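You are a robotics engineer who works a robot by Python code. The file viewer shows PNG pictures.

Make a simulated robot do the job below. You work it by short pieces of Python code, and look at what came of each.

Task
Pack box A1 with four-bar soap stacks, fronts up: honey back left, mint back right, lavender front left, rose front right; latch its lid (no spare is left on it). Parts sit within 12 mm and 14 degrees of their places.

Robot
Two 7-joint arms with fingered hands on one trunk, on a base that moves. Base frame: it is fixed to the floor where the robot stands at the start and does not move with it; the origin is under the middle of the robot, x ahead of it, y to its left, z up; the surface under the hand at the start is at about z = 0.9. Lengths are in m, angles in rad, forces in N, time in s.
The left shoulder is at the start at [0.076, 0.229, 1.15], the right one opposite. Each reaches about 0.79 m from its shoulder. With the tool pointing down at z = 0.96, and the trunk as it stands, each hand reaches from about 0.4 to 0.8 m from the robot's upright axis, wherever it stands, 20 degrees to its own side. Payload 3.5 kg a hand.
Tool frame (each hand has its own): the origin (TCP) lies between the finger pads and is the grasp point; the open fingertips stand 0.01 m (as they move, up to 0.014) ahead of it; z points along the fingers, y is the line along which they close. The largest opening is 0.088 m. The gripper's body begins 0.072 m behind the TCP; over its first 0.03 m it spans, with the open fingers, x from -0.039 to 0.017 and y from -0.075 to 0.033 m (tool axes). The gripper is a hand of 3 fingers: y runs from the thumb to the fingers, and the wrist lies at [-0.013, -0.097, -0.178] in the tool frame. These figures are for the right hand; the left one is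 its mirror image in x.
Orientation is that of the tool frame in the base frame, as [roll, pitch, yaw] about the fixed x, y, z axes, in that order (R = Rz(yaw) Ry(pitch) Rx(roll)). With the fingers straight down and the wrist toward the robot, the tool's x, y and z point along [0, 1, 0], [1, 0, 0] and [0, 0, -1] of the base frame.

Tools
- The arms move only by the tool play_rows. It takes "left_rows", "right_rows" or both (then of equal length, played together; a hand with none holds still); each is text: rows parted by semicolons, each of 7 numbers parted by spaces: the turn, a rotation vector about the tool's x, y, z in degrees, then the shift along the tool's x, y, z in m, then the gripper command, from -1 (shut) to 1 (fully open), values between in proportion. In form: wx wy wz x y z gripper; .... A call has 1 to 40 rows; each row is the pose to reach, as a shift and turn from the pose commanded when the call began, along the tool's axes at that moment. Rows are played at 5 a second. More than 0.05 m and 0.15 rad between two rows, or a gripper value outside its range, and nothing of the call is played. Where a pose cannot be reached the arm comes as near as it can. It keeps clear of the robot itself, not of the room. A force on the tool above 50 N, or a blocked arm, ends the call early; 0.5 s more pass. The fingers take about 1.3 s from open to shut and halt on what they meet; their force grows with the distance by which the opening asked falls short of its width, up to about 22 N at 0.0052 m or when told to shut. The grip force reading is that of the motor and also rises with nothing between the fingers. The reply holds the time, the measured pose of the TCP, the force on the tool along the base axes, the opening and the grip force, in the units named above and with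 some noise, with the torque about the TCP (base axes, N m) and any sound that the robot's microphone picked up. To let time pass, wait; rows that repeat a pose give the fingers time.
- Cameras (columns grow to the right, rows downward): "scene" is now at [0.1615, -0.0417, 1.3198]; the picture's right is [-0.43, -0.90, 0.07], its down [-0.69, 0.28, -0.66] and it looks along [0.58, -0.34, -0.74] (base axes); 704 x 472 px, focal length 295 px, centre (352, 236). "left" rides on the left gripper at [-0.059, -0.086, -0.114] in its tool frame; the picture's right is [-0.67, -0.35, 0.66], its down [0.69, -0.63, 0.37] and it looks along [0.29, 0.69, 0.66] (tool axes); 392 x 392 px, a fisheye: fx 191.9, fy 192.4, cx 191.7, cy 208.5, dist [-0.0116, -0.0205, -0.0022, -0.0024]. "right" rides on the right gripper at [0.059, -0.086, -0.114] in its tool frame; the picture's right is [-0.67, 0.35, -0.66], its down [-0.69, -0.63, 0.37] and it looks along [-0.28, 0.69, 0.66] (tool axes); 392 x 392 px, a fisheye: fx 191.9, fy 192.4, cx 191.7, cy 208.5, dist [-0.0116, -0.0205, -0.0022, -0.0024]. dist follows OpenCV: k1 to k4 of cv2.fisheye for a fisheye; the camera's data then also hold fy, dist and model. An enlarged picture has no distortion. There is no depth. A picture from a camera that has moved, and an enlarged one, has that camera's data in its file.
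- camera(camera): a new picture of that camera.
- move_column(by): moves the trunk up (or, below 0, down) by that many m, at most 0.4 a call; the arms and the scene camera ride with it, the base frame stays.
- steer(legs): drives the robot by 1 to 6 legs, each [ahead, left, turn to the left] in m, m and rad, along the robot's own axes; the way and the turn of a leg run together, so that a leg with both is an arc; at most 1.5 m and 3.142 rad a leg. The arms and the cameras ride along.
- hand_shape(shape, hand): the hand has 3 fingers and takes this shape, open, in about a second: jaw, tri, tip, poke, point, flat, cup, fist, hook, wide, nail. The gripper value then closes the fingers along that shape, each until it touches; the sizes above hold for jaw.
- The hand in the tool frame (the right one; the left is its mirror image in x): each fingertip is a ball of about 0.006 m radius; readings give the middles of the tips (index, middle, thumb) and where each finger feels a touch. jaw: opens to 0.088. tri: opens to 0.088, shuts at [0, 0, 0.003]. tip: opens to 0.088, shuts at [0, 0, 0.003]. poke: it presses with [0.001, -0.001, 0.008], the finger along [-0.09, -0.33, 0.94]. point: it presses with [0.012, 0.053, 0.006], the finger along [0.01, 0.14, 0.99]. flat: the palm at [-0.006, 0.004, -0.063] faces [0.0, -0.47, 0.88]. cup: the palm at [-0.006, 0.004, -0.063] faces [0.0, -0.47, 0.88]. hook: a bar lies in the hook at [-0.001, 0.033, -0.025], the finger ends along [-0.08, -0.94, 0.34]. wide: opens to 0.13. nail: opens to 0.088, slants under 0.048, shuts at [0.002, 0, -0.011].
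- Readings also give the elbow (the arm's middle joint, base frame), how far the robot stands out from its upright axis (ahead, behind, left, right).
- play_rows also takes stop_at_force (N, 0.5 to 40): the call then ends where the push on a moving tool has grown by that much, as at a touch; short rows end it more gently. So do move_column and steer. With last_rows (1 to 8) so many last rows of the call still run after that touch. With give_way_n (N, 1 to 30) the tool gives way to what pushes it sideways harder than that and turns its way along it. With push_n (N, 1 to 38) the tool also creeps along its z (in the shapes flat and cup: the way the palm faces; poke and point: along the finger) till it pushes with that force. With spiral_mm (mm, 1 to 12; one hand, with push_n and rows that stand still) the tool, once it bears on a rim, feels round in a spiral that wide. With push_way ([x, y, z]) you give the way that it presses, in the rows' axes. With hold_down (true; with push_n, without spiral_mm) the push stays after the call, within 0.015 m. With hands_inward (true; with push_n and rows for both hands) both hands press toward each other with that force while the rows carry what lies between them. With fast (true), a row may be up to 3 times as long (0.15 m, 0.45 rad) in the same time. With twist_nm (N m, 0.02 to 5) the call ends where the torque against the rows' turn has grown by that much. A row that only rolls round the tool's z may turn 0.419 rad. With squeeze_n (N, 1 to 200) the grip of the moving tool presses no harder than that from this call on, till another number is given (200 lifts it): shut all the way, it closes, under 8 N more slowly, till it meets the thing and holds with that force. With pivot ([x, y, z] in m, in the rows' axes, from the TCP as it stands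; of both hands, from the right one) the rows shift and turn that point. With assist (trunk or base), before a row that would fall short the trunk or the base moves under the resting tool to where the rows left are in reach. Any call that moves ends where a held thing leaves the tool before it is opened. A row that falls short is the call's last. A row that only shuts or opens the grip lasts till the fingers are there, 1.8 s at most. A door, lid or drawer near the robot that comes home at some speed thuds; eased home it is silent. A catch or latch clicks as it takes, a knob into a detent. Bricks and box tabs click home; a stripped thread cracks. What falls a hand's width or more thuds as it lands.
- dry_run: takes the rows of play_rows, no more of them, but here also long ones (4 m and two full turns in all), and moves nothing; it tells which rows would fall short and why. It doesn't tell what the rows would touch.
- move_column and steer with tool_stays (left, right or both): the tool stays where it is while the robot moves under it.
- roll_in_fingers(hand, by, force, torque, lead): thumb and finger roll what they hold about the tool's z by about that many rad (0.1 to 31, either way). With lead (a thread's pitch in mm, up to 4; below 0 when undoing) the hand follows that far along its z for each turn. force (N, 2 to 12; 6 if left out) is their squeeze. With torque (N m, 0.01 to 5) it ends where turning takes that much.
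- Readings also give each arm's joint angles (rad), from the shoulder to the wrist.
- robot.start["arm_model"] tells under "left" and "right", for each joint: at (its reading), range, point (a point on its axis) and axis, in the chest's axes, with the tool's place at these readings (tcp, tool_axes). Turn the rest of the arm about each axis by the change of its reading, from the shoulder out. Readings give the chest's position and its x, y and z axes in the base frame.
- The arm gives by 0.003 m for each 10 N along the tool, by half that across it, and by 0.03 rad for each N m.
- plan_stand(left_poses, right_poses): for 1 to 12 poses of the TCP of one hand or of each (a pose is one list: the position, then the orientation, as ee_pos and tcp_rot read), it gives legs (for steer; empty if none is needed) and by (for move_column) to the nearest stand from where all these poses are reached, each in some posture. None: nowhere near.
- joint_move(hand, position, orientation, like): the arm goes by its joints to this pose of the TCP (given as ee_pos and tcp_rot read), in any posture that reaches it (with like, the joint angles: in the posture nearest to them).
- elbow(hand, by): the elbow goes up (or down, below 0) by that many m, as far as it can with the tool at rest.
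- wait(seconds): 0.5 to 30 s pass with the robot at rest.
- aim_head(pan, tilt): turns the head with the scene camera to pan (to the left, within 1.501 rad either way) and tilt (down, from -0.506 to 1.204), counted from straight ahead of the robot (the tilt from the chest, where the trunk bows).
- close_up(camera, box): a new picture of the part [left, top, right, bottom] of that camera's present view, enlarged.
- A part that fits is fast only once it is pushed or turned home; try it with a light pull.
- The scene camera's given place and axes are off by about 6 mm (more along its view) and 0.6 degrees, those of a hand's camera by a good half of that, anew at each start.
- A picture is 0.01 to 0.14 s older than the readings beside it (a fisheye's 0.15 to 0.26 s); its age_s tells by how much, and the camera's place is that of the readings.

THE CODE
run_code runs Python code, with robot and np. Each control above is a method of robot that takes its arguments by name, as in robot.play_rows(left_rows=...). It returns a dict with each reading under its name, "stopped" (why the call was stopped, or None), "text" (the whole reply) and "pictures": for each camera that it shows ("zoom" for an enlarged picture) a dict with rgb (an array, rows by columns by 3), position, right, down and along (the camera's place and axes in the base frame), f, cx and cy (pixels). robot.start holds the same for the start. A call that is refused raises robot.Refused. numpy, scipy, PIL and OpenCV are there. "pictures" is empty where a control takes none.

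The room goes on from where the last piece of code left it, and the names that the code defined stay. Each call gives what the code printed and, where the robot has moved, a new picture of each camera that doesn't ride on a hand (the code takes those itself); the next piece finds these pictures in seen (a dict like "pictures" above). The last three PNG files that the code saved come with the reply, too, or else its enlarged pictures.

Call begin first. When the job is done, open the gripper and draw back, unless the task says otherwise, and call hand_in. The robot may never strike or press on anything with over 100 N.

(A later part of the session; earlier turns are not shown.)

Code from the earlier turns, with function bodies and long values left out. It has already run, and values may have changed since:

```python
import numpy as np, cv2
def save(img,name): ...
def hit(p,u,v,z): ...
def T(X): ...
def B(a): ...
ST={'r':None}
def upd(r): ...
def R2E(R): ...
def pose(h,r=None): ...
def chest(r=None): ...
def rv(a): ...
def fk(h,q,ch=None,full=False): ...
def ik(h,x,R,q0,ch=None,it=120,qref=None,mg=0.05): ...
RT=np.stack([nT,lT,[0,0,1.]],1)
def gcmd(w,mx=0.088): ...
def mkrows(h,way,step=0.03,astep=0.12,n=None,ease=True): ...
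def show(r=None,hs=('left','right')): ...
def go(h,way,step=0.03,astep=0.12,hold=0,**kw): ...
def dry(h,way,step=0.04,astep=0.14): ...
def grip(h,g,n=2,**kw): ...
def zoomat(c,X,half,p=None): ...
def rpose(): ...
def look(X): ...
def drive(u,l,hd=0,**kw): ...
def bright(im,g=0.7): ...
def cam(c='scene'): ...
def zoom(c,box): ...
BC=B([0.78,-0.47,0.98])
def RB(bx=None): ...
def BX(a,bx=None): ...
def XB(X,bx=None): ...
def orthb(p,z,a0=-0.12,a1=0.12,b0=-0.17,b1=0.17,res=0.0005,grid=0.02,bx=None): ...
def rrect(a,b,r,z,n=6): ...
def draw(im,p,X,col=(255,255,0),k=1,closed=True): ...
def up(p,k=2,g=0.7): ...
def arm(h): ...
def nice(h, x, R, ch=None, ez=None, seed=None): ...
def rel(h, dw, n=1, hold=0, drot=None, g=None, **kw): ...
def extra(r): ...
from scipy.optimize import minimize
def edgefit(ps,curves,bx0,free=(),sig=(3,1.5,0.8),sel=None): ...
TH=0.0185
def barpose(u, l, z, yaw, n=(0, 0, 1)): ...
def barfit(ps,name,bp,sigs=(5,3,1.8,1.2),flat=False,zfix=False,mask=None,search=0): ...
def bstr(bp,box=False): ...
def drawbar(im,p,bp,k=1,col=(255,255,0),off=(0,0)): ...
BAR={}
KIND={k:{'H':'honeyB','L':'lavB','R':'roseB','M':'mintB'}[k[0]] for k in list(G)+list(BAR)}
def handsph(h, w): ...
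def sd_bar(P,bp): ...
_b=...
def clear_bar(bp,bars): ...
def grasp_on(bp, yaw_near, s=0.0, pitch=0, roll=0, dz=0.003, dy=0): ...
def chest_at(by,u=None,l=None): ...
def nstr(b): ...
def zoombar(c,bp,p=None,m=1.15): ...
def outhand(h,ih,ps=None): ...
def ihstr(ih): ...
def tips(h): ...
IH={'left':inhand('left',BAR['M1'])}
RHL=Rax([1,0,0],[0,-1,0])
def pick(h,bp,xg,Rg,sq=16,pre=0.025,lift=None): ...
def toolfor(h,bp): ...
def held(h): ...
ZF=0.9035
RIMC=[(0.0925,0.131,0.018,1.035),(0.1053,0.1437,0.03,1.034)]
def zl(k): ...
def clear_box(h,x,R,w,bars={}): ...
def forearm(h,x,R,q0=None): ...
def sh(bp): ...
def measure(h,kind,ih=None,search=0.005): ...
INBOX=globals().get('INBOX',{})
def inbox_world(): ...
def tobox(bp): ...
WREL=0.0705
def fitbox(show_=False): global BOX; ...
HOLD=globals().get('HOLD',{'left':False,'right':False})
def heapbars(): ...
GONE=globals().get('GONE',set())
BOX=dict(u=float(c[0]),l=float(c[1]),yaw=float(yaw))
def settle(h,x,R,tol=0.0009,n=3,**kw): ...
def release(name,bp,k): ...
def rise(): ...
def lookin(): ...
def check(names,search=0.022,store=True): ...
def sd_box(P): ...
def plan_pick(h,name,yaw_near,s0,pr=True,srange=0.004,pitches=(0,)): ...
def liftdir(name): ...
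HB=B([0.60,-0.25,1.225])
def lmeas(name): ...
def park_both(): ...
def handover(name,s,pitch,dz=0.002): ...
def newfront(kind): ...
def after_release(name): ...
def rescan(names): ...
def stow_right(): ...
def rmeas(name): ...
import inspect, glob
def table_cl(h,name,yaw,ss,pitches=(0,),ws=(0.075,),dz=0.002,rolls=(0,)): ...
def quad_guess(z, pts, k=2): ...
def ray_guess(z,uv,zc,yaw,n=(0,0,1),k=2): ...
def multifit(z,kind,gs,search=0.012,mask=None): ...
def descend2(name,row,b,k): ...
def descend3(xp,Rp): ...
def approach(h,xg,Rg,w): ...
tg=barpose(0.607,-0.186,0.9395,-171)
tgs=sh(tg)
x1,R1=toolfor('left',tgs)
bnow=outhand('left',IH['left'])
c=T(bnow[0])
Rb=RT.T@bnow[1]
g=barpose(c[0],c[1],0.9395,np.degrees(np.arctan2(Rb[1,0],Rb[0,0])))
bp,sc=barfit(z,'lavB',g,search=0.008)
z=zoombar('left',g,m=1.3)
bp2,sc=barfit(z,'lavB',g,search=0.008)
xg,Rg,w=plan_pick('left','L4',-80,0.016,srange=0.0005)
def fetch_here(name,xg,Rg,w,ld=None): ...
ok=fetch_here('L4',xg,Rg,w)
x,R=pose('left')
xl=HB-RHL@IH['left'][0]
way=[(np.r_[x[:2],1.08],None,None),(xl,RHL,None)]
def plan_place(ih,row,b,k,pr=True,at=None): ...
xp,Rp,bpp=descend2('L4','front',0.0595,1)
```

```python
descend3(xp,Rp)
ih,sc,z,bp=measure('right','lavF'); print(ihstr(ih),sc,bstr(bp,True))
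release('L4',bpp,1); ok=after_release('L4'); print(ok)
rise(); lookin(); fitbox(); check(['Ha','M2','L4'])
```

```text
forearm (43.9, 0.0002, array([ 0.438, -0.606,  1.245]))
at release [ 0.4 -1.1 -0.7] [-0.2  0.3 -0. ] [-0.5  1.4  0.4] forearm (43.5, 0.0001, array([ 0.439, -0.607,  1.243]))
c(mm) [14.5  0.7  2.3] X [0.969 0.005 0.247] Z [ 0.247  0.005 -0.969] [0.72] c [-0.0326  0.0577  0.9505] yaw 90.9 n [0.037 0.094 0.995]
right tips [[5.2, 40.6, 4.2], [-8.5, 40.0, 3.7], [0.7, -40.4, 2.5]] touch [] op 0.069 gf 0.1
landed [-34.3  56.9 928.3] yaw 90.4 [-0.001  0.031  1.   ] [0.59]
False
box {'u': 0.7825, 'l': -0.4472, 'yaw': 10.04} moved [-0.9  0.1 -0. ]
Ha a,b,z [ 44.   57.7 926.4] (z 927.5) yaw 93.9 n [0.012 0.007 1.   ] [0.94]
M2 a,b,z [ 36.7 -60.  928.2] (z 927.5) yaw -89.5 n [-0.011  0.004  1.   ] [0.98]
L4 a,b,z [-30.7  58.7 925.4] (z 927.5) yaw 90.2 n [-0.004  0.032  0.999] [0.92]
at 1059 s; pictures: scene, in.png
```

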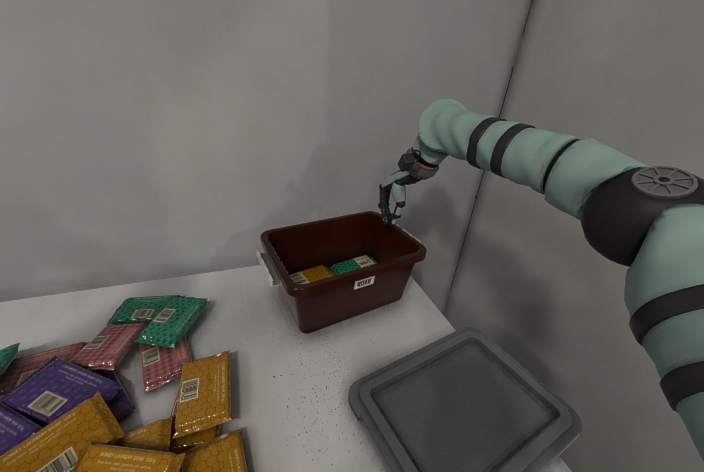

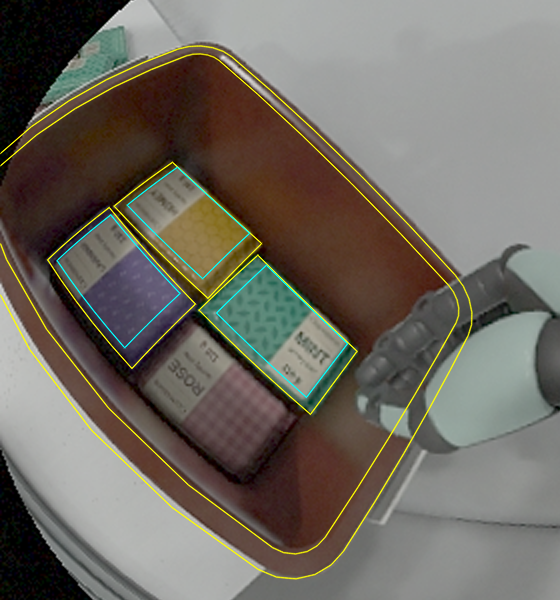

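```python
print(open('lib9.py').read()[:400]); 
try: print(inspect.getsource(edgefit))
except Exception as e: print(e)
p=cam('right'); print(T(p['position']),XB(p['position']))
zs=[zoom('right',[0,40,260,300])]
for z in zs:
    b,sc=edgefit(z,RIMC,BOX,sig=(2,1.2,0.8)); print('hand cam box',{k:round(float(v),4) for k,v in b.items()},sc,'shift in box axes',(XB(B([b['u'],b['l'],0]))*1000).round(1))
    im=up(z,3,0.5)
    for c in RIMC: draw(im,z,BX(rrect(*c)),k=3)
    save(im,'a.png')
z=zoomat('right',BX([0.0,0.05,0.93]),62,p); save(up(z,3,0.5),'b.png')
o=orthb(zoomat('right',BX([0.0,0.0,0.93]),100,p),ZF+TH*1.5,-0.1,0.1,-0.14,0.14,res=0.00025,grid=0.02); save(o,'c.png')
```

```text
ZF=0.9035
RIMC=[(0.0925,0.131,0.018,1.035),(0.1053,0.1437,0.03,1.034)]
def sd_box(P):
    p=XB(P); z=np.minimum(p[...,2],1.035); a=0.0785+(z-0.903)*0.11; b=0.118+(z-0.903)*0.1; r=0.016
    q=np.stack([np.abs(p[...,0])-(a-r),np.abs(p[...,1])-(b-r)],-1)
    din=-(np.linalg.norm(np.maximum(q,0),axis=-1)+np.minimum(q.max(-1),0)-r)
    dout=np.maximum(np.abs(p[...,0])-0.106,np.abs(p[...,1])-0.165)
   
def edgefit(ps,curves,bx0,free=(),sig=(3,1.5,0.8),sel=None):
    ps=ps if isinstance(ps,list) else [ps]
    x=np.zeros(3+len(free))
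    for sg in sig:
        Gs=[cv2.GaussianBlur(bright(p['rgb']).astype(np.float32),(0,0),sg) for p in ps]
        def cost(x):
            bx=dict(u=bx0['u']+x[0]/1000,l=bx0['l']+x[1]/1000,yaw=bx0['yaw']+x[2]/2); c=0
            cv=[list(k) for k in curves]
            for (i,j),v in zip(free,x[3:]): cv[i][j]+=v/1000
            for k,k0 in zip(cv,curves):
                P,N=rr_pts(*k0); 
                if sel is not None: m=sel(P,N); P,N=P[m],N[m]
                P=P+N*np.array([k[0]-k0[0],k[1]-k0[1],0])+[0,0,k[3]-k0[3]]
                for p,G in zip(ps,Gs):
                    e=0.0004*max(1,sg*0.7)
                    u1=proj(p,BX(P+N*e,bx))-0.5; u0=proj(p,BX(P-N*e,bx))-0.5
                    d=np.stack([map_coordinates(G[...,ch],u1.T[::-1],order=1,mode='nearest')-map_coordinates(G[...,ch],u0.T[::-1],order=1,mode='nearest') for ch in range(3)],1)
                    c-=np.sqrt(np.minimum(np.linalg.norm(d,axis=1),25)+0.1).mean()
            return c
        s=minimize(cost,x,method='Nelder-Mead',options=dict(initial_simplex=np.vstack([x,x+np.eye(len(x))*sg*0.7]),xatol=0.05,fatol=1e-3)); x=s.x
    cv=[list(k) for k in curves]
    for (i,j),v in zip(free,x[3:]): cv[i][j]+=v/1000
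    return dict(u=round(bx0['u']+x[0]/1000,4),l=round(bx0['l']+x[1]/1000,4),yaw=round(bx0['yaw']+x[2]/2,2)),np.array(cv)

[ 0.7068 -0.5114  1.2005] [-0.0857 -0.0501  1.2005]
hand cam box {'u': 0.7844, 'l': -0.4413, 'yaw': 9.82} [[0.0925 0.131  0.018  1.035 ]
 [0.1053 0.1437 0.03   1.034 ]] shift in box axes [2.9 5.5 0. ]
at 1059 s; pictures: a.png, b.png, c.png
```

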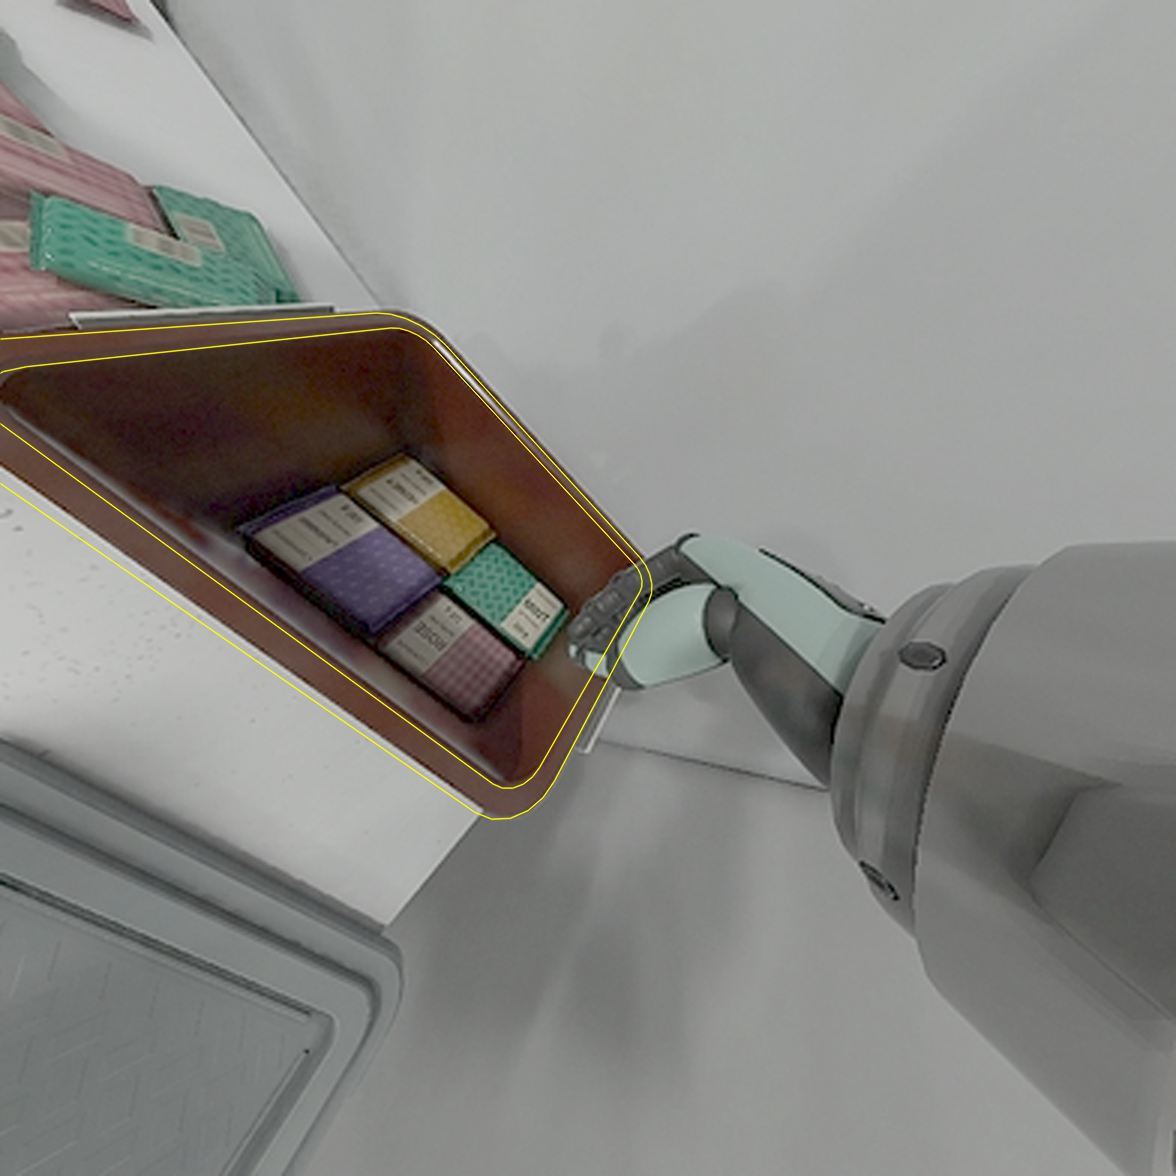

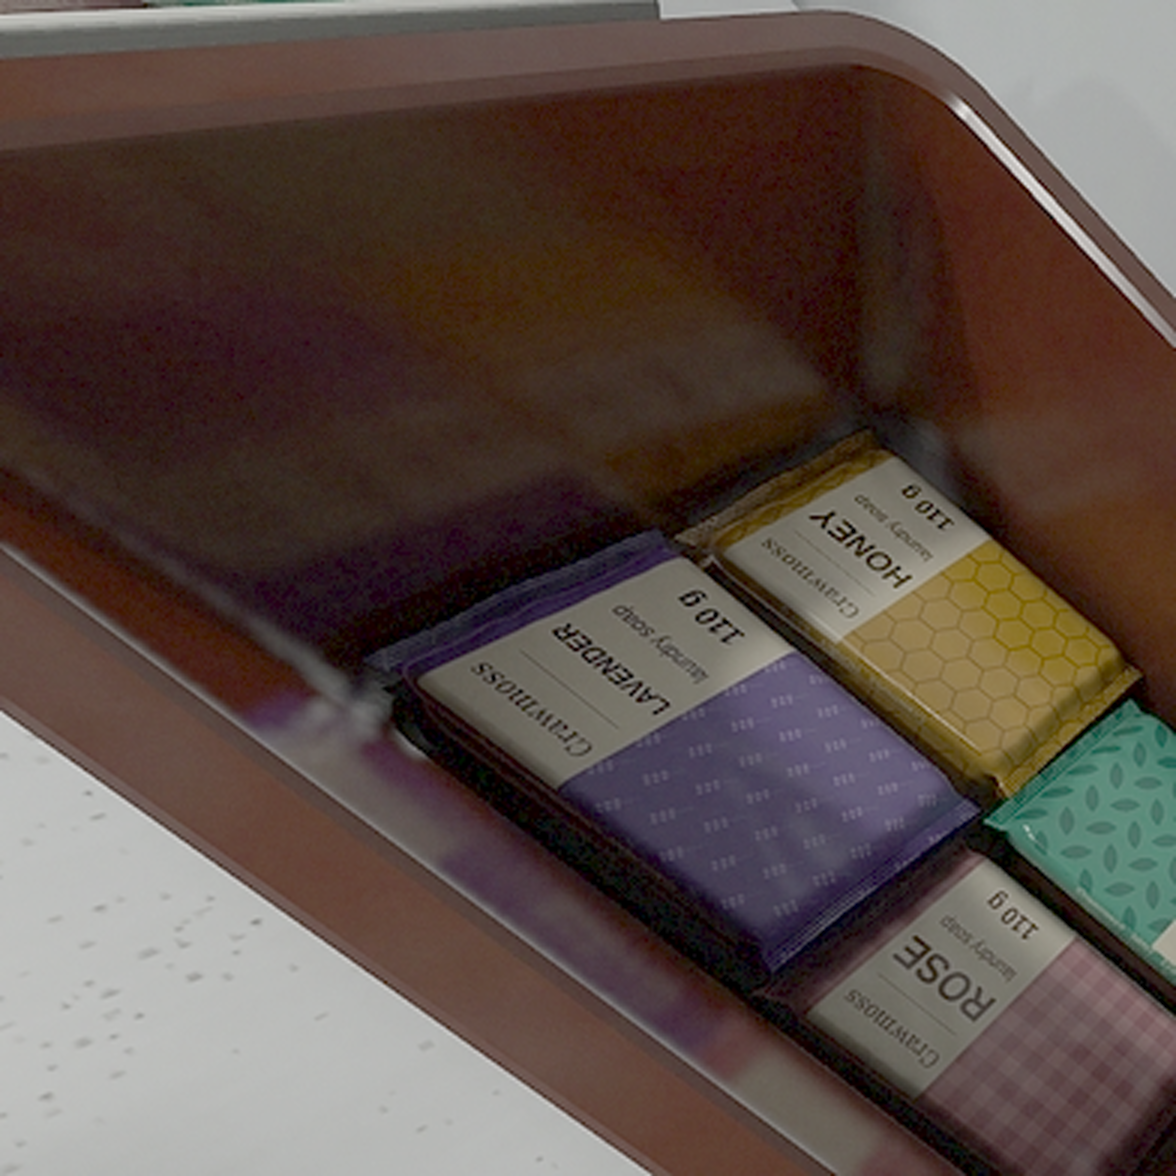

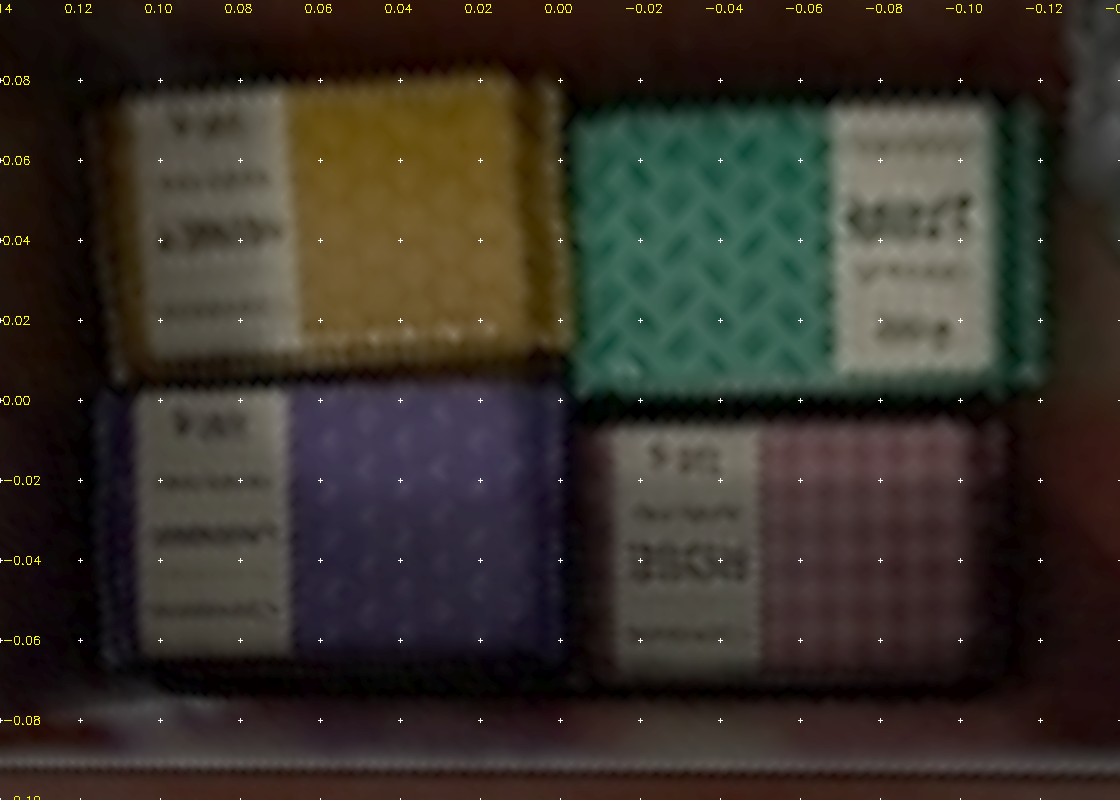

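```python
def check(names,search=0.022,store=True,da=-0.002):
    p=cam('right'); im=up(p,2,0.5); pc=XB(p['position'])
    for c in RIMC: draw(im,p,BX(rrect(*c)),k=2)
    for nm in names:
        g=inbox_world()[nm]; z=zoombar('right',g,p,m=1.5); bp,sc=barfit(z,KIND[nm],g,search=search,sigs=(3,2,1.5)); c,R=tobox(bp)
        zn=INBOX[nm][0][2]+0.0008; c2=pc+(c-pc)*(zn-pc[2])/(c[2]-pc[2]); c2=(c+c2)/2+[da,0,0]
        print(nm,'a,b',(c2[:2]*1000).round(1),'raw',(c*1000).round(1),'(z %.1f)'%(INBOX[nm][0][2]*1000),'yaw %.1f'%np.degrees(np.arctan2(R[1,0],R[0,0])),'n',R[:,2].round(3),sc); drawbar(im,p,bp,2)
        if store and sc[0]>0.75: INBOX[nm]=(np.r_[c2[:2],INBOX[nm][0][2]],rv([0,0,np.arctan2(R[1,0],R[0,0])]))
    save(im[100:700,:560],'in.png')
check(['Ha','M2','L4'])
stow_right(); look(B([0.60,0.03,0.93])); rescan(['L2','L3','Hb','R4','R3'])
table_cl('left','R3',-38,(-0.02,-0.016,-0.012,-0.005,0.005,0.012,0.017),(0,),(0.075,))
print(clear_bar(BAR['R3'],{k:b for k,b in heapbars().items() if k!='R3'})[:4])
z=zoomat('scene',BAR['R3'][0],75); im=up(z,2,0.7)
for n in ['R3','Hb','L3','R4','M7']: drawbar(im,z,BAR[n],2)
save(im,'a.png')
```

```text
Ha a,b [41.6 57.4] raw [ 44.   57.7 926.4] (z 927.5) yaw 93.9 n [0.012 0.007 1.   ] [0.94]
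M2 a,b [ 34.7 -60. ] raw [ 36.7 -60.  928.3] (z 927.5) yaw -89.4 n [-0.01   0.004  1.   ] [0.98]
L4 a,b [-33.   58.1] raw [-30.7  58.7 925.4] (z 927.5) yaw 90.2 n [-0.004  0.033  0.999] [0.92]
L2 across [-0.6 -0.2 -0.6] along -1.3 turn 0.5 [0.75] 
L3 across [-0.6  0.2 -0.4] along -0.9 turn 0.3 [0.8] 
Hb across [-0.6  0.7 -0.2] along -0.8 turn 2.8 [0.85] MOVED c [ 0.563  -0.0358  0.9369] yaw -57.5 n [-0.327 -0.136  0.935]
R4 across [-0.6  0.  -0.3] along -3.4 turn 0.6 [0.59] 
R3 across [-0.6  0.2 -0.3] along 3.9 turn 0.5 [0.84] 
s -0.020 p 0 r 0 w 0.075 [(-11.4, 'L3', 'ftip'), (0.4, 'R4', 'ttip')] | shut [(-9.6, 'L3', 'middle'), (-0.5, 'R4', 'ttip')]
s -0.016 p 0 r 0 w 0.075 [(-12.1, 'L3', 'ftip'), (-0.7, 'R4', 'ttip')] | shut [(-9.0, 'L3', 'middle'), (-0.6, 'R4', 'ttip')]
s -0.012 p 0 r 0 w 0.075 [(-12.7, 'L3', 'ftip'), (-0.7, 'R4', 'ttip')] | shut [(-9.1, 'L3', 'ftip'), (-0.6, 'R4', 'ttip')]
s -0.005 p 0 r 0 w 0.075 [(-13.4, 'L3', 'ftip'), (-0.8, 'R4', 'ttip')] | shut [(-9.3, 'L3', 'ftip'), (-0.7, 'R4', 'ttip')]
s 0.005 p 0 r 0 w 0.075 [(-12.9, 'L3', 'ftip'), (-0.9, 'R4', 'ttip')] | shut [(-9.7, 'L3', 'ftip'), (-0.8, 'R4', 'ttip')]
s 0.012 p 0 r 0 w 0.075 [(-14.0, 'L3', 'ftip'), (-0.9, 'R4', 'ttip')] | shut [(-9.9, 'L3', 'ftip'), (-0.9, 'R4', 'ttip')]
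s 0.017 p 0 r 0 w 0.075 [(-13.2, 'L3', 'ftip'), (-1.0, 'R4', 'ttip')] | shut [(-10.1, 'L3', 'ftip'), (-0.9, 'R4', 'ttip')]
[(-0.2, 'R4'), (1.6, 'Hb'), (2.1, 'L3'), (2.9, 'M7')]
at 1063 s; pictures: scene, in.png, scan.png, a.png
```

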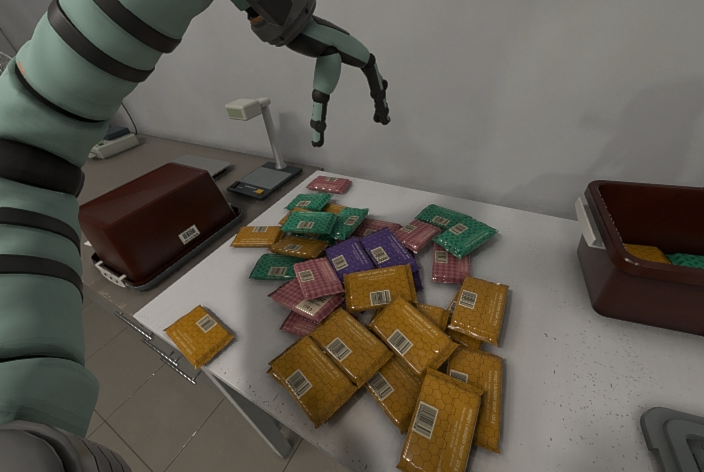

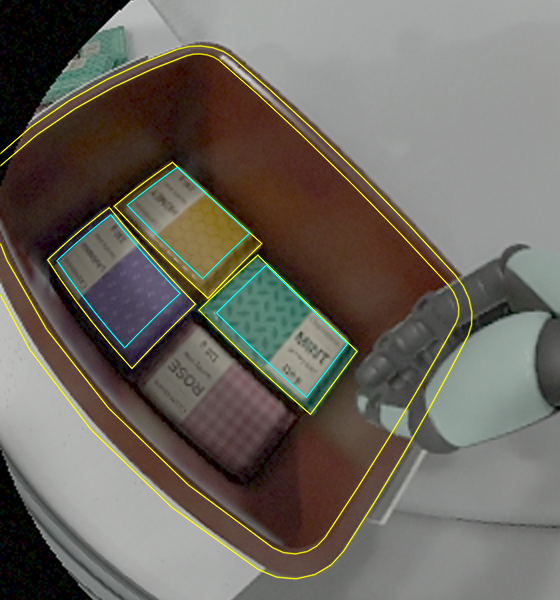

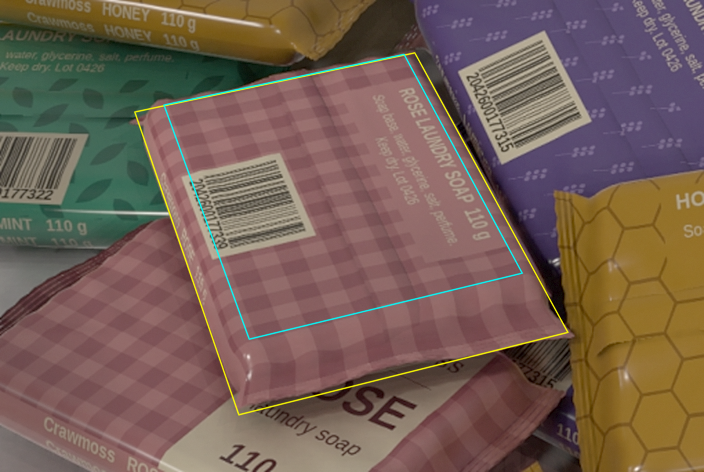

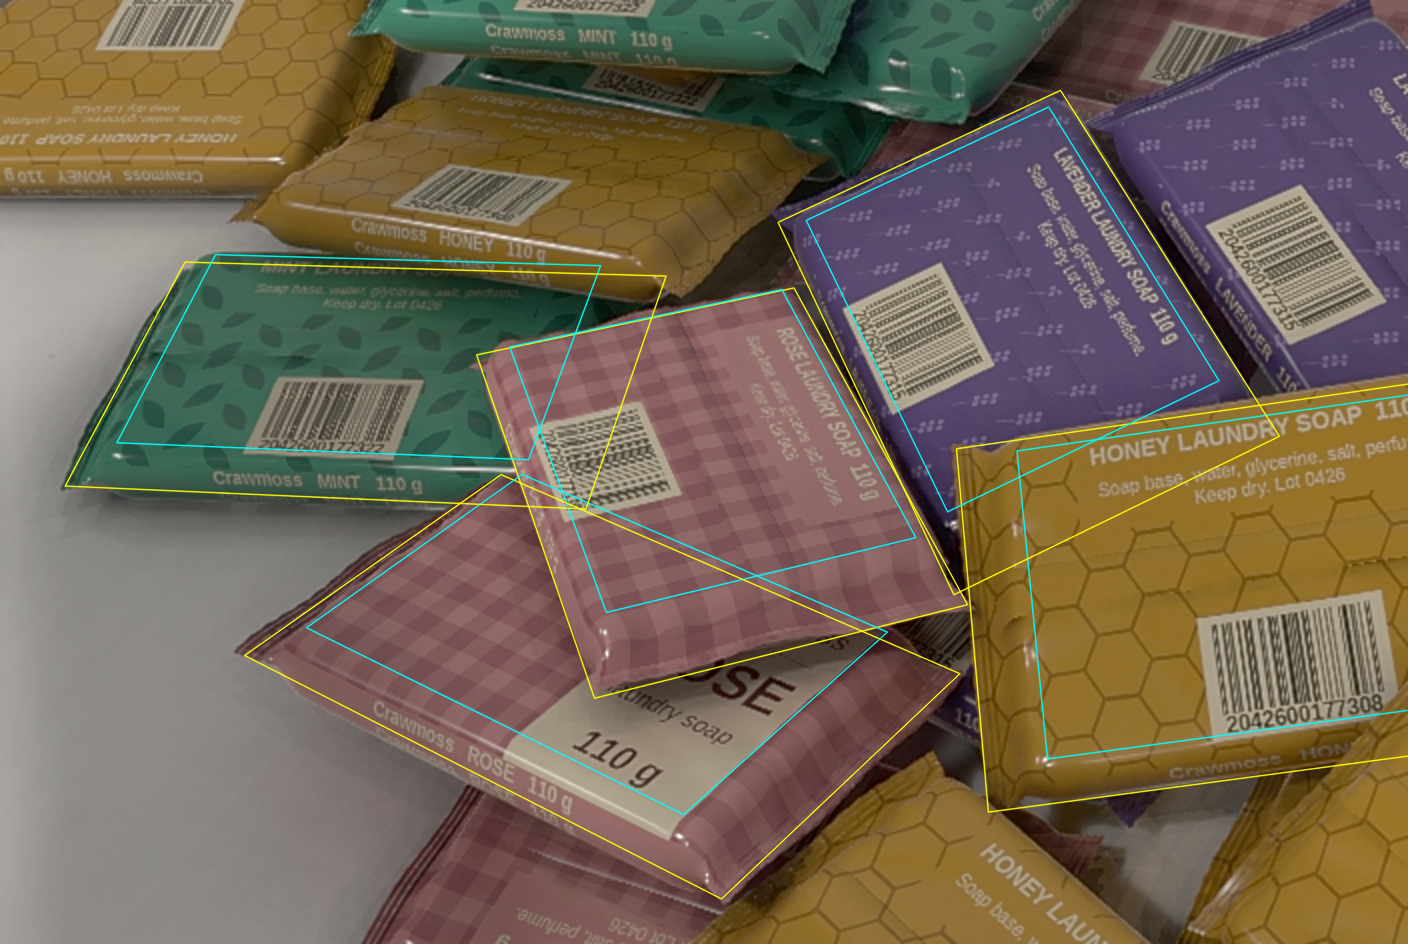

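```python
look(B([0.72,-0.02,0.92])); 
z=zoombar('scene',BAR['R7'],m=1.3); bp,sc=barfit(z,'roseB',BAR['R7'],search=0.008,mask=lambda gx,gy:gx>-0.02); print('R7',bstr(bp),sc)
if sc[0]>0.7: BAR['R7']=bp
rescan(['R6','M4','L2','R5'])
print(clear_bar(BAR['R5'],{k:b for k,b in heapbars().items() if k!='R5'})[:5])
table_cl('left','R5',-101,(-0.017,-0.008,0,0.008,0.017),(0,),(0.074,))
table_cl('left','R5',79,(-0.017,0,0.017),(0,),(0.074,))
for yw in(-101,79):
    x,R=grasp_on(sh(BAR['R5']),yw,-0.016); print(yw,nstr(nice('left',x,R)),'| right',nstr(nice('right',x,R)))
x,R=grasp_on(sh(BAR['R2']),7,-0.016); print('R2',nstr(nice('left',x,R)))
print(robot.plan_stand(left_poses=[[float(v) for v in x]+R2E(R)])['text'][:300])
z=zoomat('scene',B([0.72,-0.03,0.92]),75); im=up(z,2,0.7); save(im,'b.png')
```

```text
R7 c [ 0.7081 -0.1174  0.904 ] yaw -165.2 n [-0.019  0.008  1.   ] [0.72]
R6 across [ 0.  -0.4 -0.3] along 1.8 turn 0.5 [0.49] 
M4 across [-0.1 -0.3 -0.2] along -1.5 turn 0.3 [0.95] 
L2 across [-0.4 -0.3 -0.5] along -1.8 turn 0.6 [0.75] 
R5 across [-0.1 -0.3 -0.2] along -0.9 turn 0.2 [0.87] 
[(0.3, 'R6'), (1.5, 'L2'), (1.8, 'M5'), (3.3, 'R7'), (9.1, 'M4')]
s -0.017 p 0 r 0 w 0.074 [(-8.0, 'M4', 'middle'), (-7.0, 'R7', 'ftip')] | shut [(-7.0, 'R7', 'ftip'), (-4.8, 'M4', 'middle')]
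s -0.008 p 0 r 0 w 0.074 [(-9.8, 'M4', 'middle'), (-8.2, 'R6', 'ttip')] | shut [(-6.8, 'M4', 'middle'), (-5.3, 'R7', 'ftip')]
s 0.000 p 0 r 0 w 0.074 [(-11.8, 'M4', 'middle'), (-7.1, 'R6', 'ttip')] | shut [(-8.3, 'M4', 'middle'), (-6.7, 'R6', 'ttip')]
s 0.008 p 0 r 0 w 0.074 [(-9.6, 'M4', 'middle'), (-5.7, 'R6', 'ttip')] | shut [(-8.7, 'M4', 'middle'), (-5.6, 'R6', 'ttip')]
s 0.017 p 0 r 0 w 0.074 [(-4.0, 'R6', 'ttip'), (-2.3, 'M4', 'middle')] | shut [(-4.0, 'R6', 'ttip'), (-2.2, 'M4', 'middle')]
s -0.017 p 0 r 0 w 0.074 [(-5.9, 'R6', 'ftip'), (3.6, 'R7', 'ttip')] | shut [(-5.9, 'R6', 'ftip'), (5.6, 'M4', 'thumb')]
s 0.000 p 0 r 0 w 0.074 [(-9.0, 'R6', 'ftip'), (-7.1, 'M4', 'thumb')] | shut [(-6.4, 'R6', 'ftip'), (-5.8, 'M4', 'thumb')]
s 0.017 p 0 r 0 w 0.074 [(-8.8, 'R6', 'ftip'), (-6.6, 'M4', 'thumb')] | shut [(-4.9, 'R6', 'ftip'), (-4.9, 'R7', 'ttip')]
-101 None | right None
79 [ 2.    0.48 -2.2   0.87  2.48 -1.9   2.54] elbow [ 0.48 -0.02  1.19] mg 0.36 | right None
R2 None
legs: [[0.15, 0.15, 0.0]]
by: 0.0
at 1064 s; pictures: scene, scan.png, b.png
```

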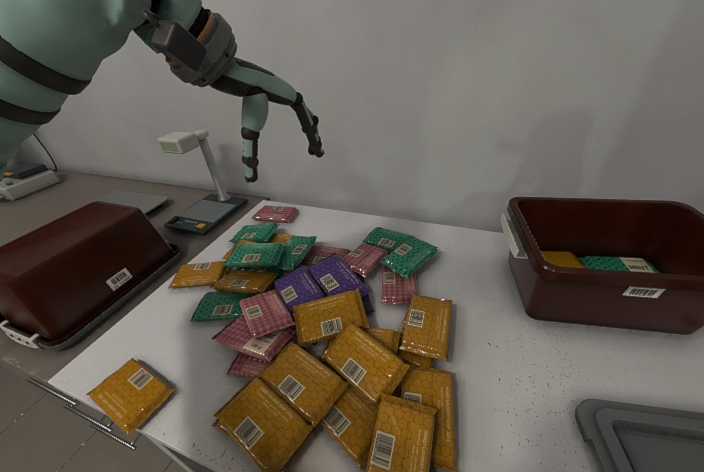

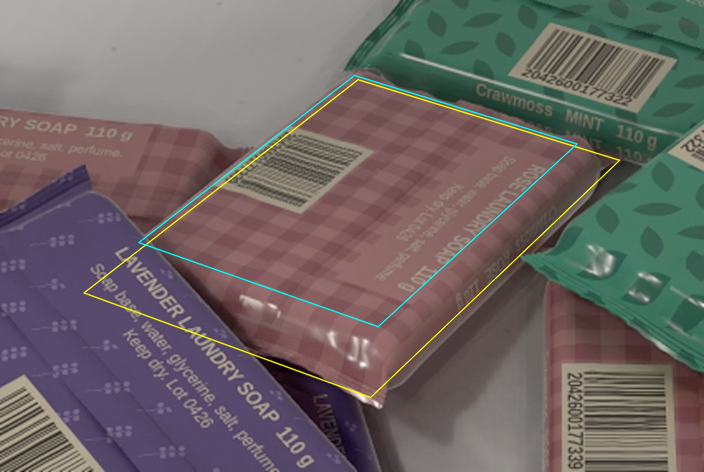

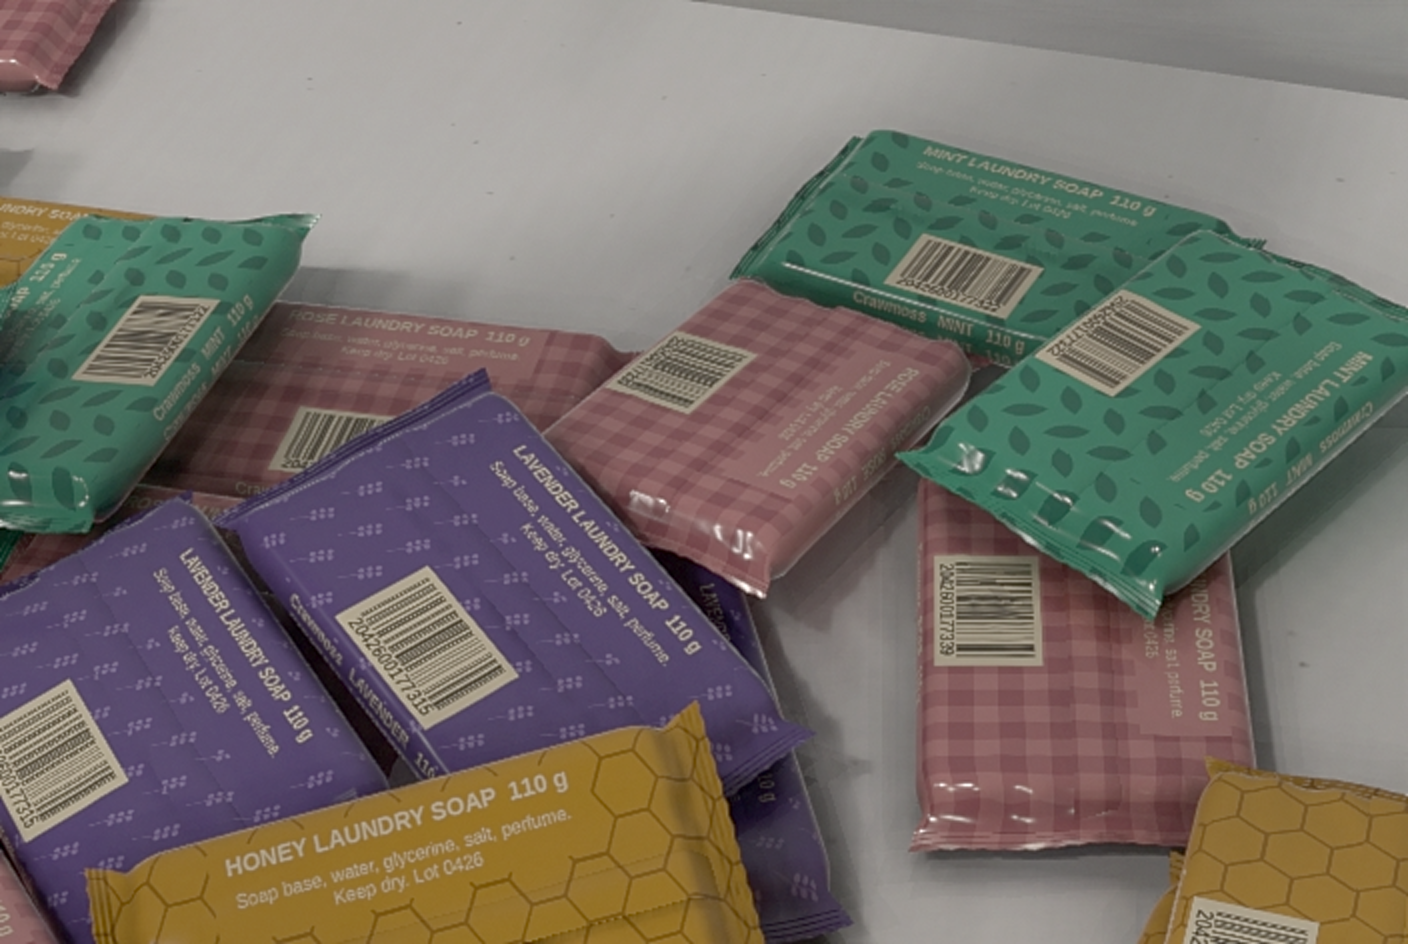

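```python
BAR['R7']=barpose(0.7045,-0.1178,0.908,-165.2)
print(ST['r']['stands out'],rpose()); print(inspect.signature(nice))
bp=sh(BAR['R2'])
for l in(-0.247,-0.15,-0.05,0.0):
  for by in(0,-0.05,-0.1,-0.15):
    out=[]
    for ro in (0,):
        x,R=grasp_on(bp,7,-0.016,0,ro,dz=0.003); ch=chest_at(by,None,l)
        best=None
        for q0 in([1.2,1.2,-0.8,0.75,2.0,-1.17,0.13],[1.5,0.8,-1.08,1.28,1.62,-1.2,0.61]):
            q,e=ik('left',x,R,q0,ch); 
            if best is None or e<best[1]: best=(q,e)
        P=fk('left',best[0],ch,True)[2]; out.append('e %.4f q4 %.2f elbow %s'%(best[1],best[0][3],T(P[3]).round(2)))
    print(l,by,out)
look(B([0.3,0.35,0.6])); save(up(cam(),2,0.6),'a.png')
```

```text
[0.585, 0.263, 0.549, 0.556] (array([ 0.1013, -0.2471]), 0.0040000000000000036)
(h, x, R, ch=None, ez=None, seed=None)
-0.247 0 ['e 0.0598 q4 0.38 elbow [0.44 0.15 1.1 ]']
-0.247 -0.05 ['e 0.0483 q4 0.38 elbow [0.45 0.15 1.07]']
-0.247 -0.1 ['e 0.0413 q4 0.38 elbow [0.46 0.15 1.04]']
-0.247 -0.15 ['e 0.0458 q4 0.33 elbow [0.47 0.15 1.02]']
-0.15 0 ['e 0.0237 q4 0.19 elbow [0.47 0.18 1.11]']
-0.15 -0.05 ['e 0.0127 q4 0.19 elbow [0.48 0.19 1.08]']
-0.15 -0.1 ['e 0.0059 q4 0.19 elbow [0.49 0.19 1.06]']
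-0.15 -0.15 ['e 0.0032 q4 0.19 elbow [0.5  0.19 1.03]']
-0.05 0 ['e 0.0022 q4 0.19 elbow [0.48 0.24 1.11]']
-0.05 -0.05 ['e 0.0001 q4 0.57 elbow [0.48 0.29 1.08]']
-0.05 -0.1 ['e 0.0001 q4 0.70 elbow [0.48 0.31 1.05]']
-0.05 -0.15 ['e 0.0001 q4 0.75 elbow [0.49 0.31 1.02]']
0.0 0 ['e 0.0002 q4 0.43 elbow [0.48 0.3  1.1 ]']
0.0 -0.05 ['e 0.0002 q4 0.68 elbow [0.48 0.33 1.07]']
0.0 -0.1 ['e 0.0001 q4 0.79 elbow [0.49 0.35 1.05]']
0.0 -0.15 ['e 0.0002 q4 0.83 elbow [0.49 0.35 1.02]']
at 1066 s; pictures: scene, a.png
```

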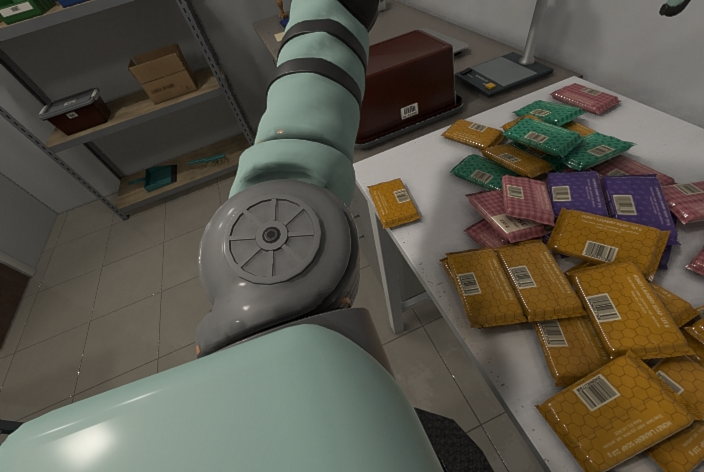

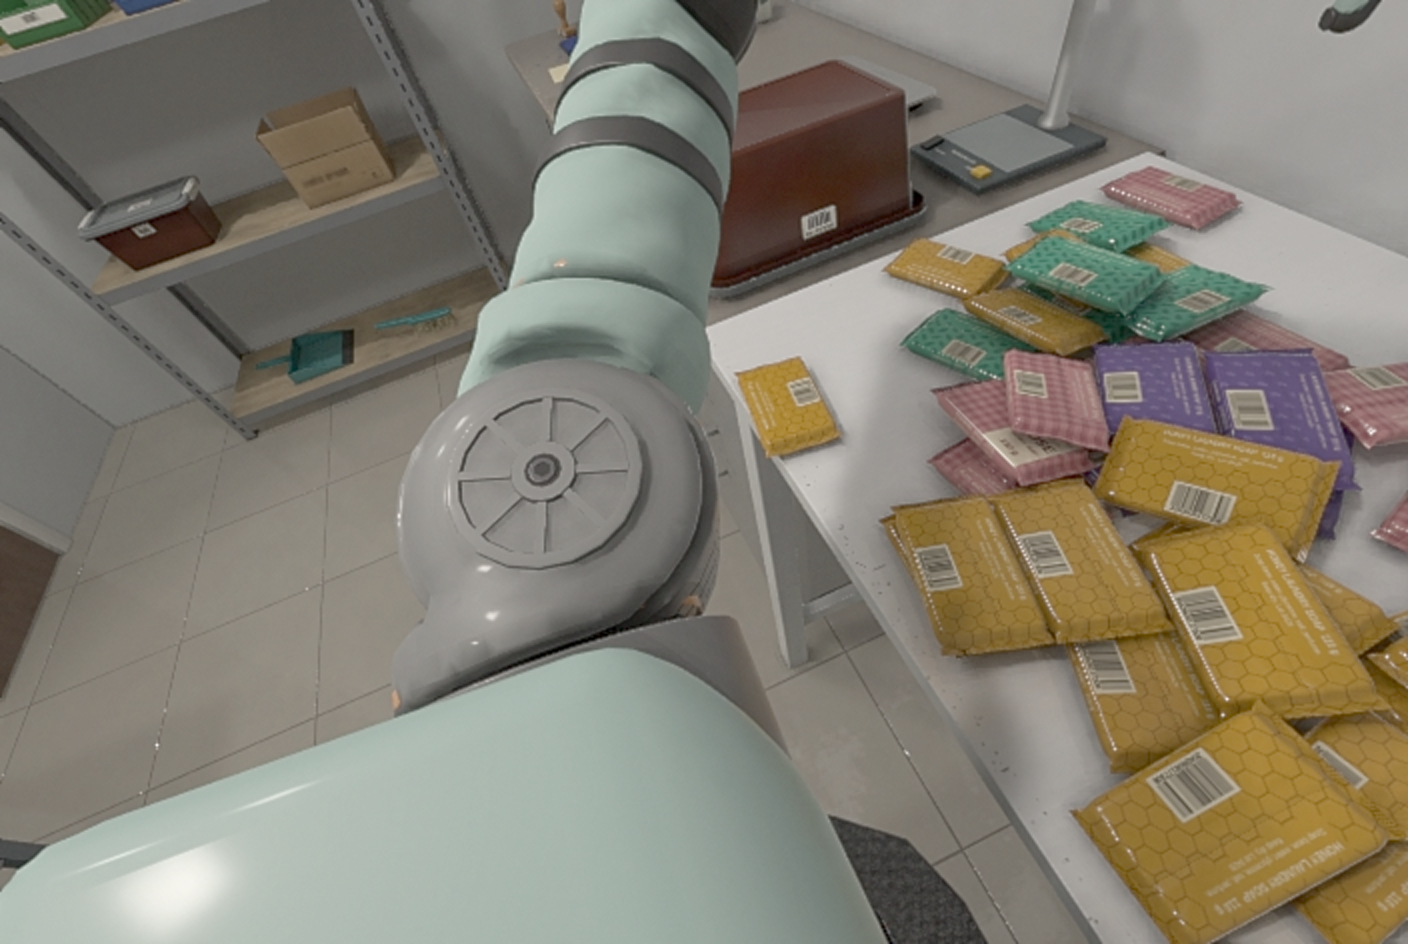

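```python
p=cam(); print('leg foot',T(hit(p,797/2,665/2,0)),T(hit(p,783/2,655/2,0)),T(hit(p,808/2,660/2,0)))
print([l for l in robot.start['text'].split('\n') if 'stands' in l] if 'text' in robot.start else robot.start.keys())
look(B([0.25,-0.1,0.2])); p=cam(); im=up(p,2,0.6)
for z_ in (0.0,0.25):
    t=np.radians(np.arange(0,361,10)); c=rpose()[0]
    draw(im,p,B(np.stack([c[0]+0.3*np.cos(t),c[1]+0.3*np.sin(t),np.full_like(t,z_)],1)),k=2)
save(im,'a.png')
```

```text
leg foot [0.377  0.2977 0.    ] [0.3593 0.3313 0.    ] [0.404  0.2974 0.    ]
['stands out: [0.498, 0.23, 0.287, 0.608]']
at 1067 s; pictures: scene, a.png
```

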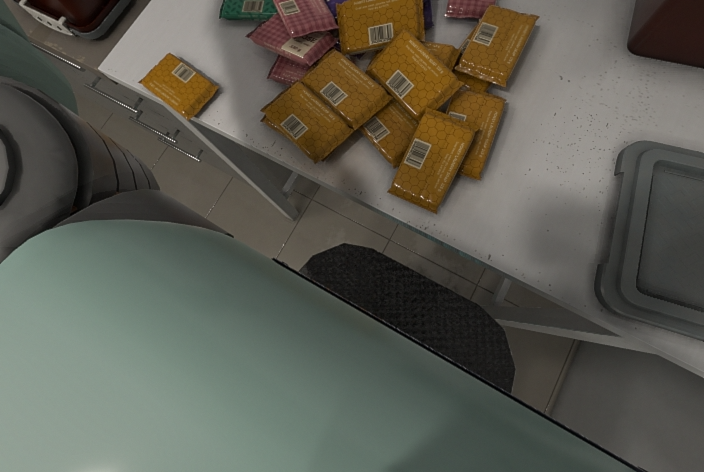

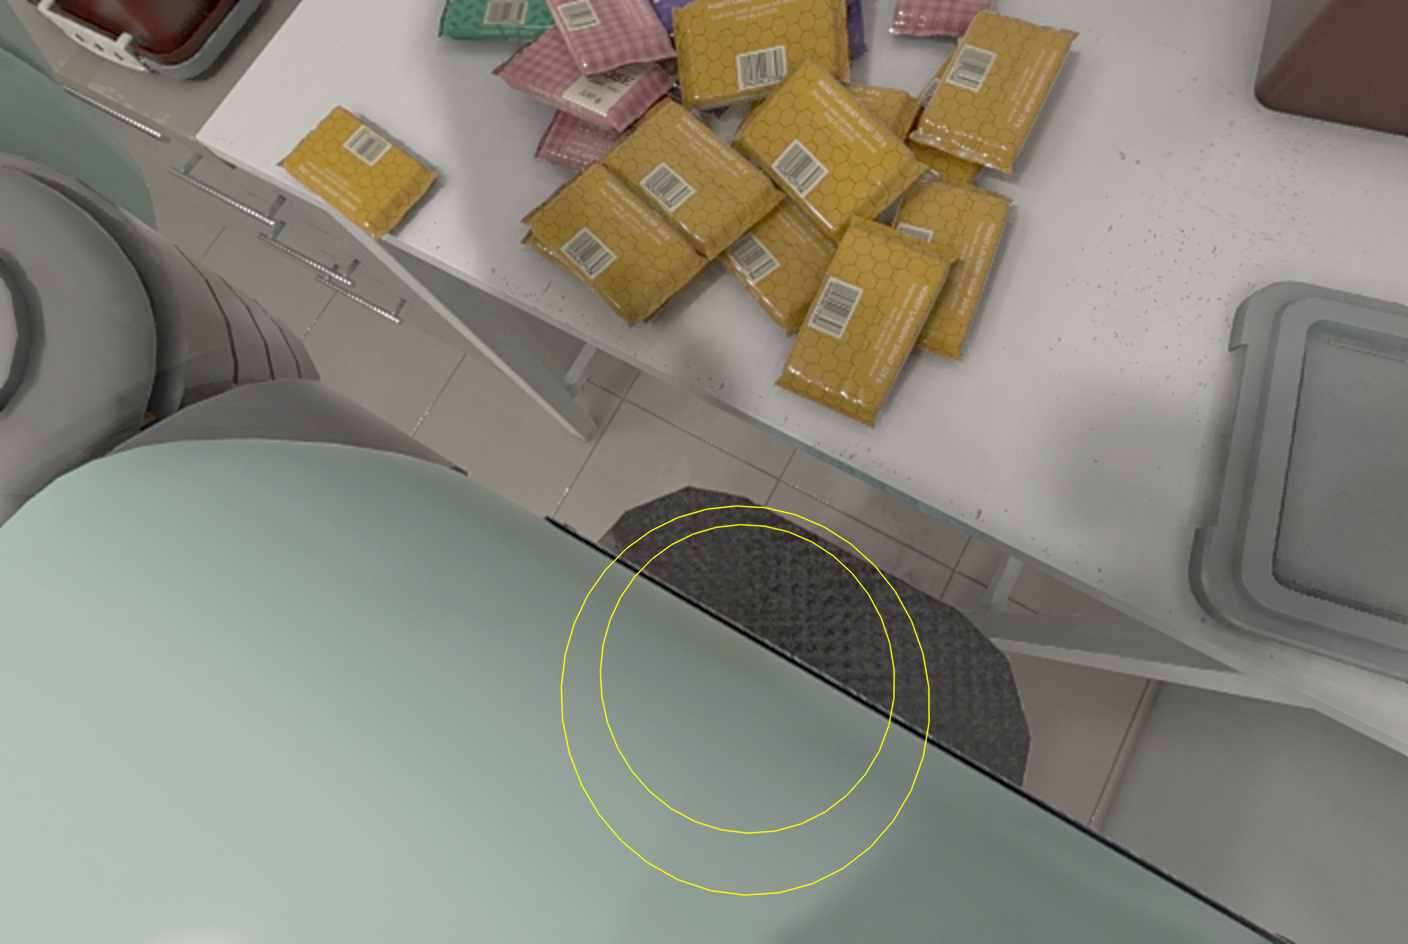

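```python
drive(0.100,-0.04,0.004); r=upd(robot.move_column(by=-0.05)); extra(r); print(T(chest()[0]).round(3)); show()
look(B([0.80,0.22,0.91])); p=cam()
for n in['R2','M3','M6']:
    z=zoombar('scene',BAR[n],p,m=1.3); bp,sc=barfit(z,KIND[n],BAR[n],search=0.012); print(n,bstr(bp),sc,'was',bstr(BAR[n]))
    if n=='R2': R2n=bp; save(drawbar(bright(z['rgb']).copy(),z,bp),'a.png')
```

```text
robot (array([ 0.1011, -0.05  ]), 0.0) [0.584, 0.262, 0.55, 0.556]
[ 0.15  -0.048  1.061]
l T [0.5787 0.1974 1.148 ] y [ 0.908 -0.419  0.001] z [-0.    -0.002 -1.   ] F [-0.4  0.4  0.2] op 0.0799 gf 0.0
r T [ 0.6177 -0.3016  1.1214] y [ 0.986  0.167 -0.001] z [-0.058  0.337 -0.94 ] F [0.2 0.3 0.6] op 0.0796 gf 0.0
R2 c [0.8632 0.2701 0.9076] yaw 97.0 n [ 0.005 -0.006  1.   ] [0.93] was c [0.8627 0.2702 0.908 ] yaw 97.1 n [ 0.005 -0.005  1.   ]
M3 c [0.7545 0.2594 0.9175] yaw -86.3 n [-0.015  0.189  0.982] [0.84] was c [0.7555 0.2603 0.9167] yaw -86.3 n [-0.014  0.187  0.982]
M6 c [0.661  0.1812 0.9414] yaw -74.6 n [-0.007  0.026  1.   ] [0.89] was c [0.6596 0.1802 0.9413] yaw -74.7 n [-0.003  0.03   1.   ]
at 1072 s; pictures: scene, a.png
```

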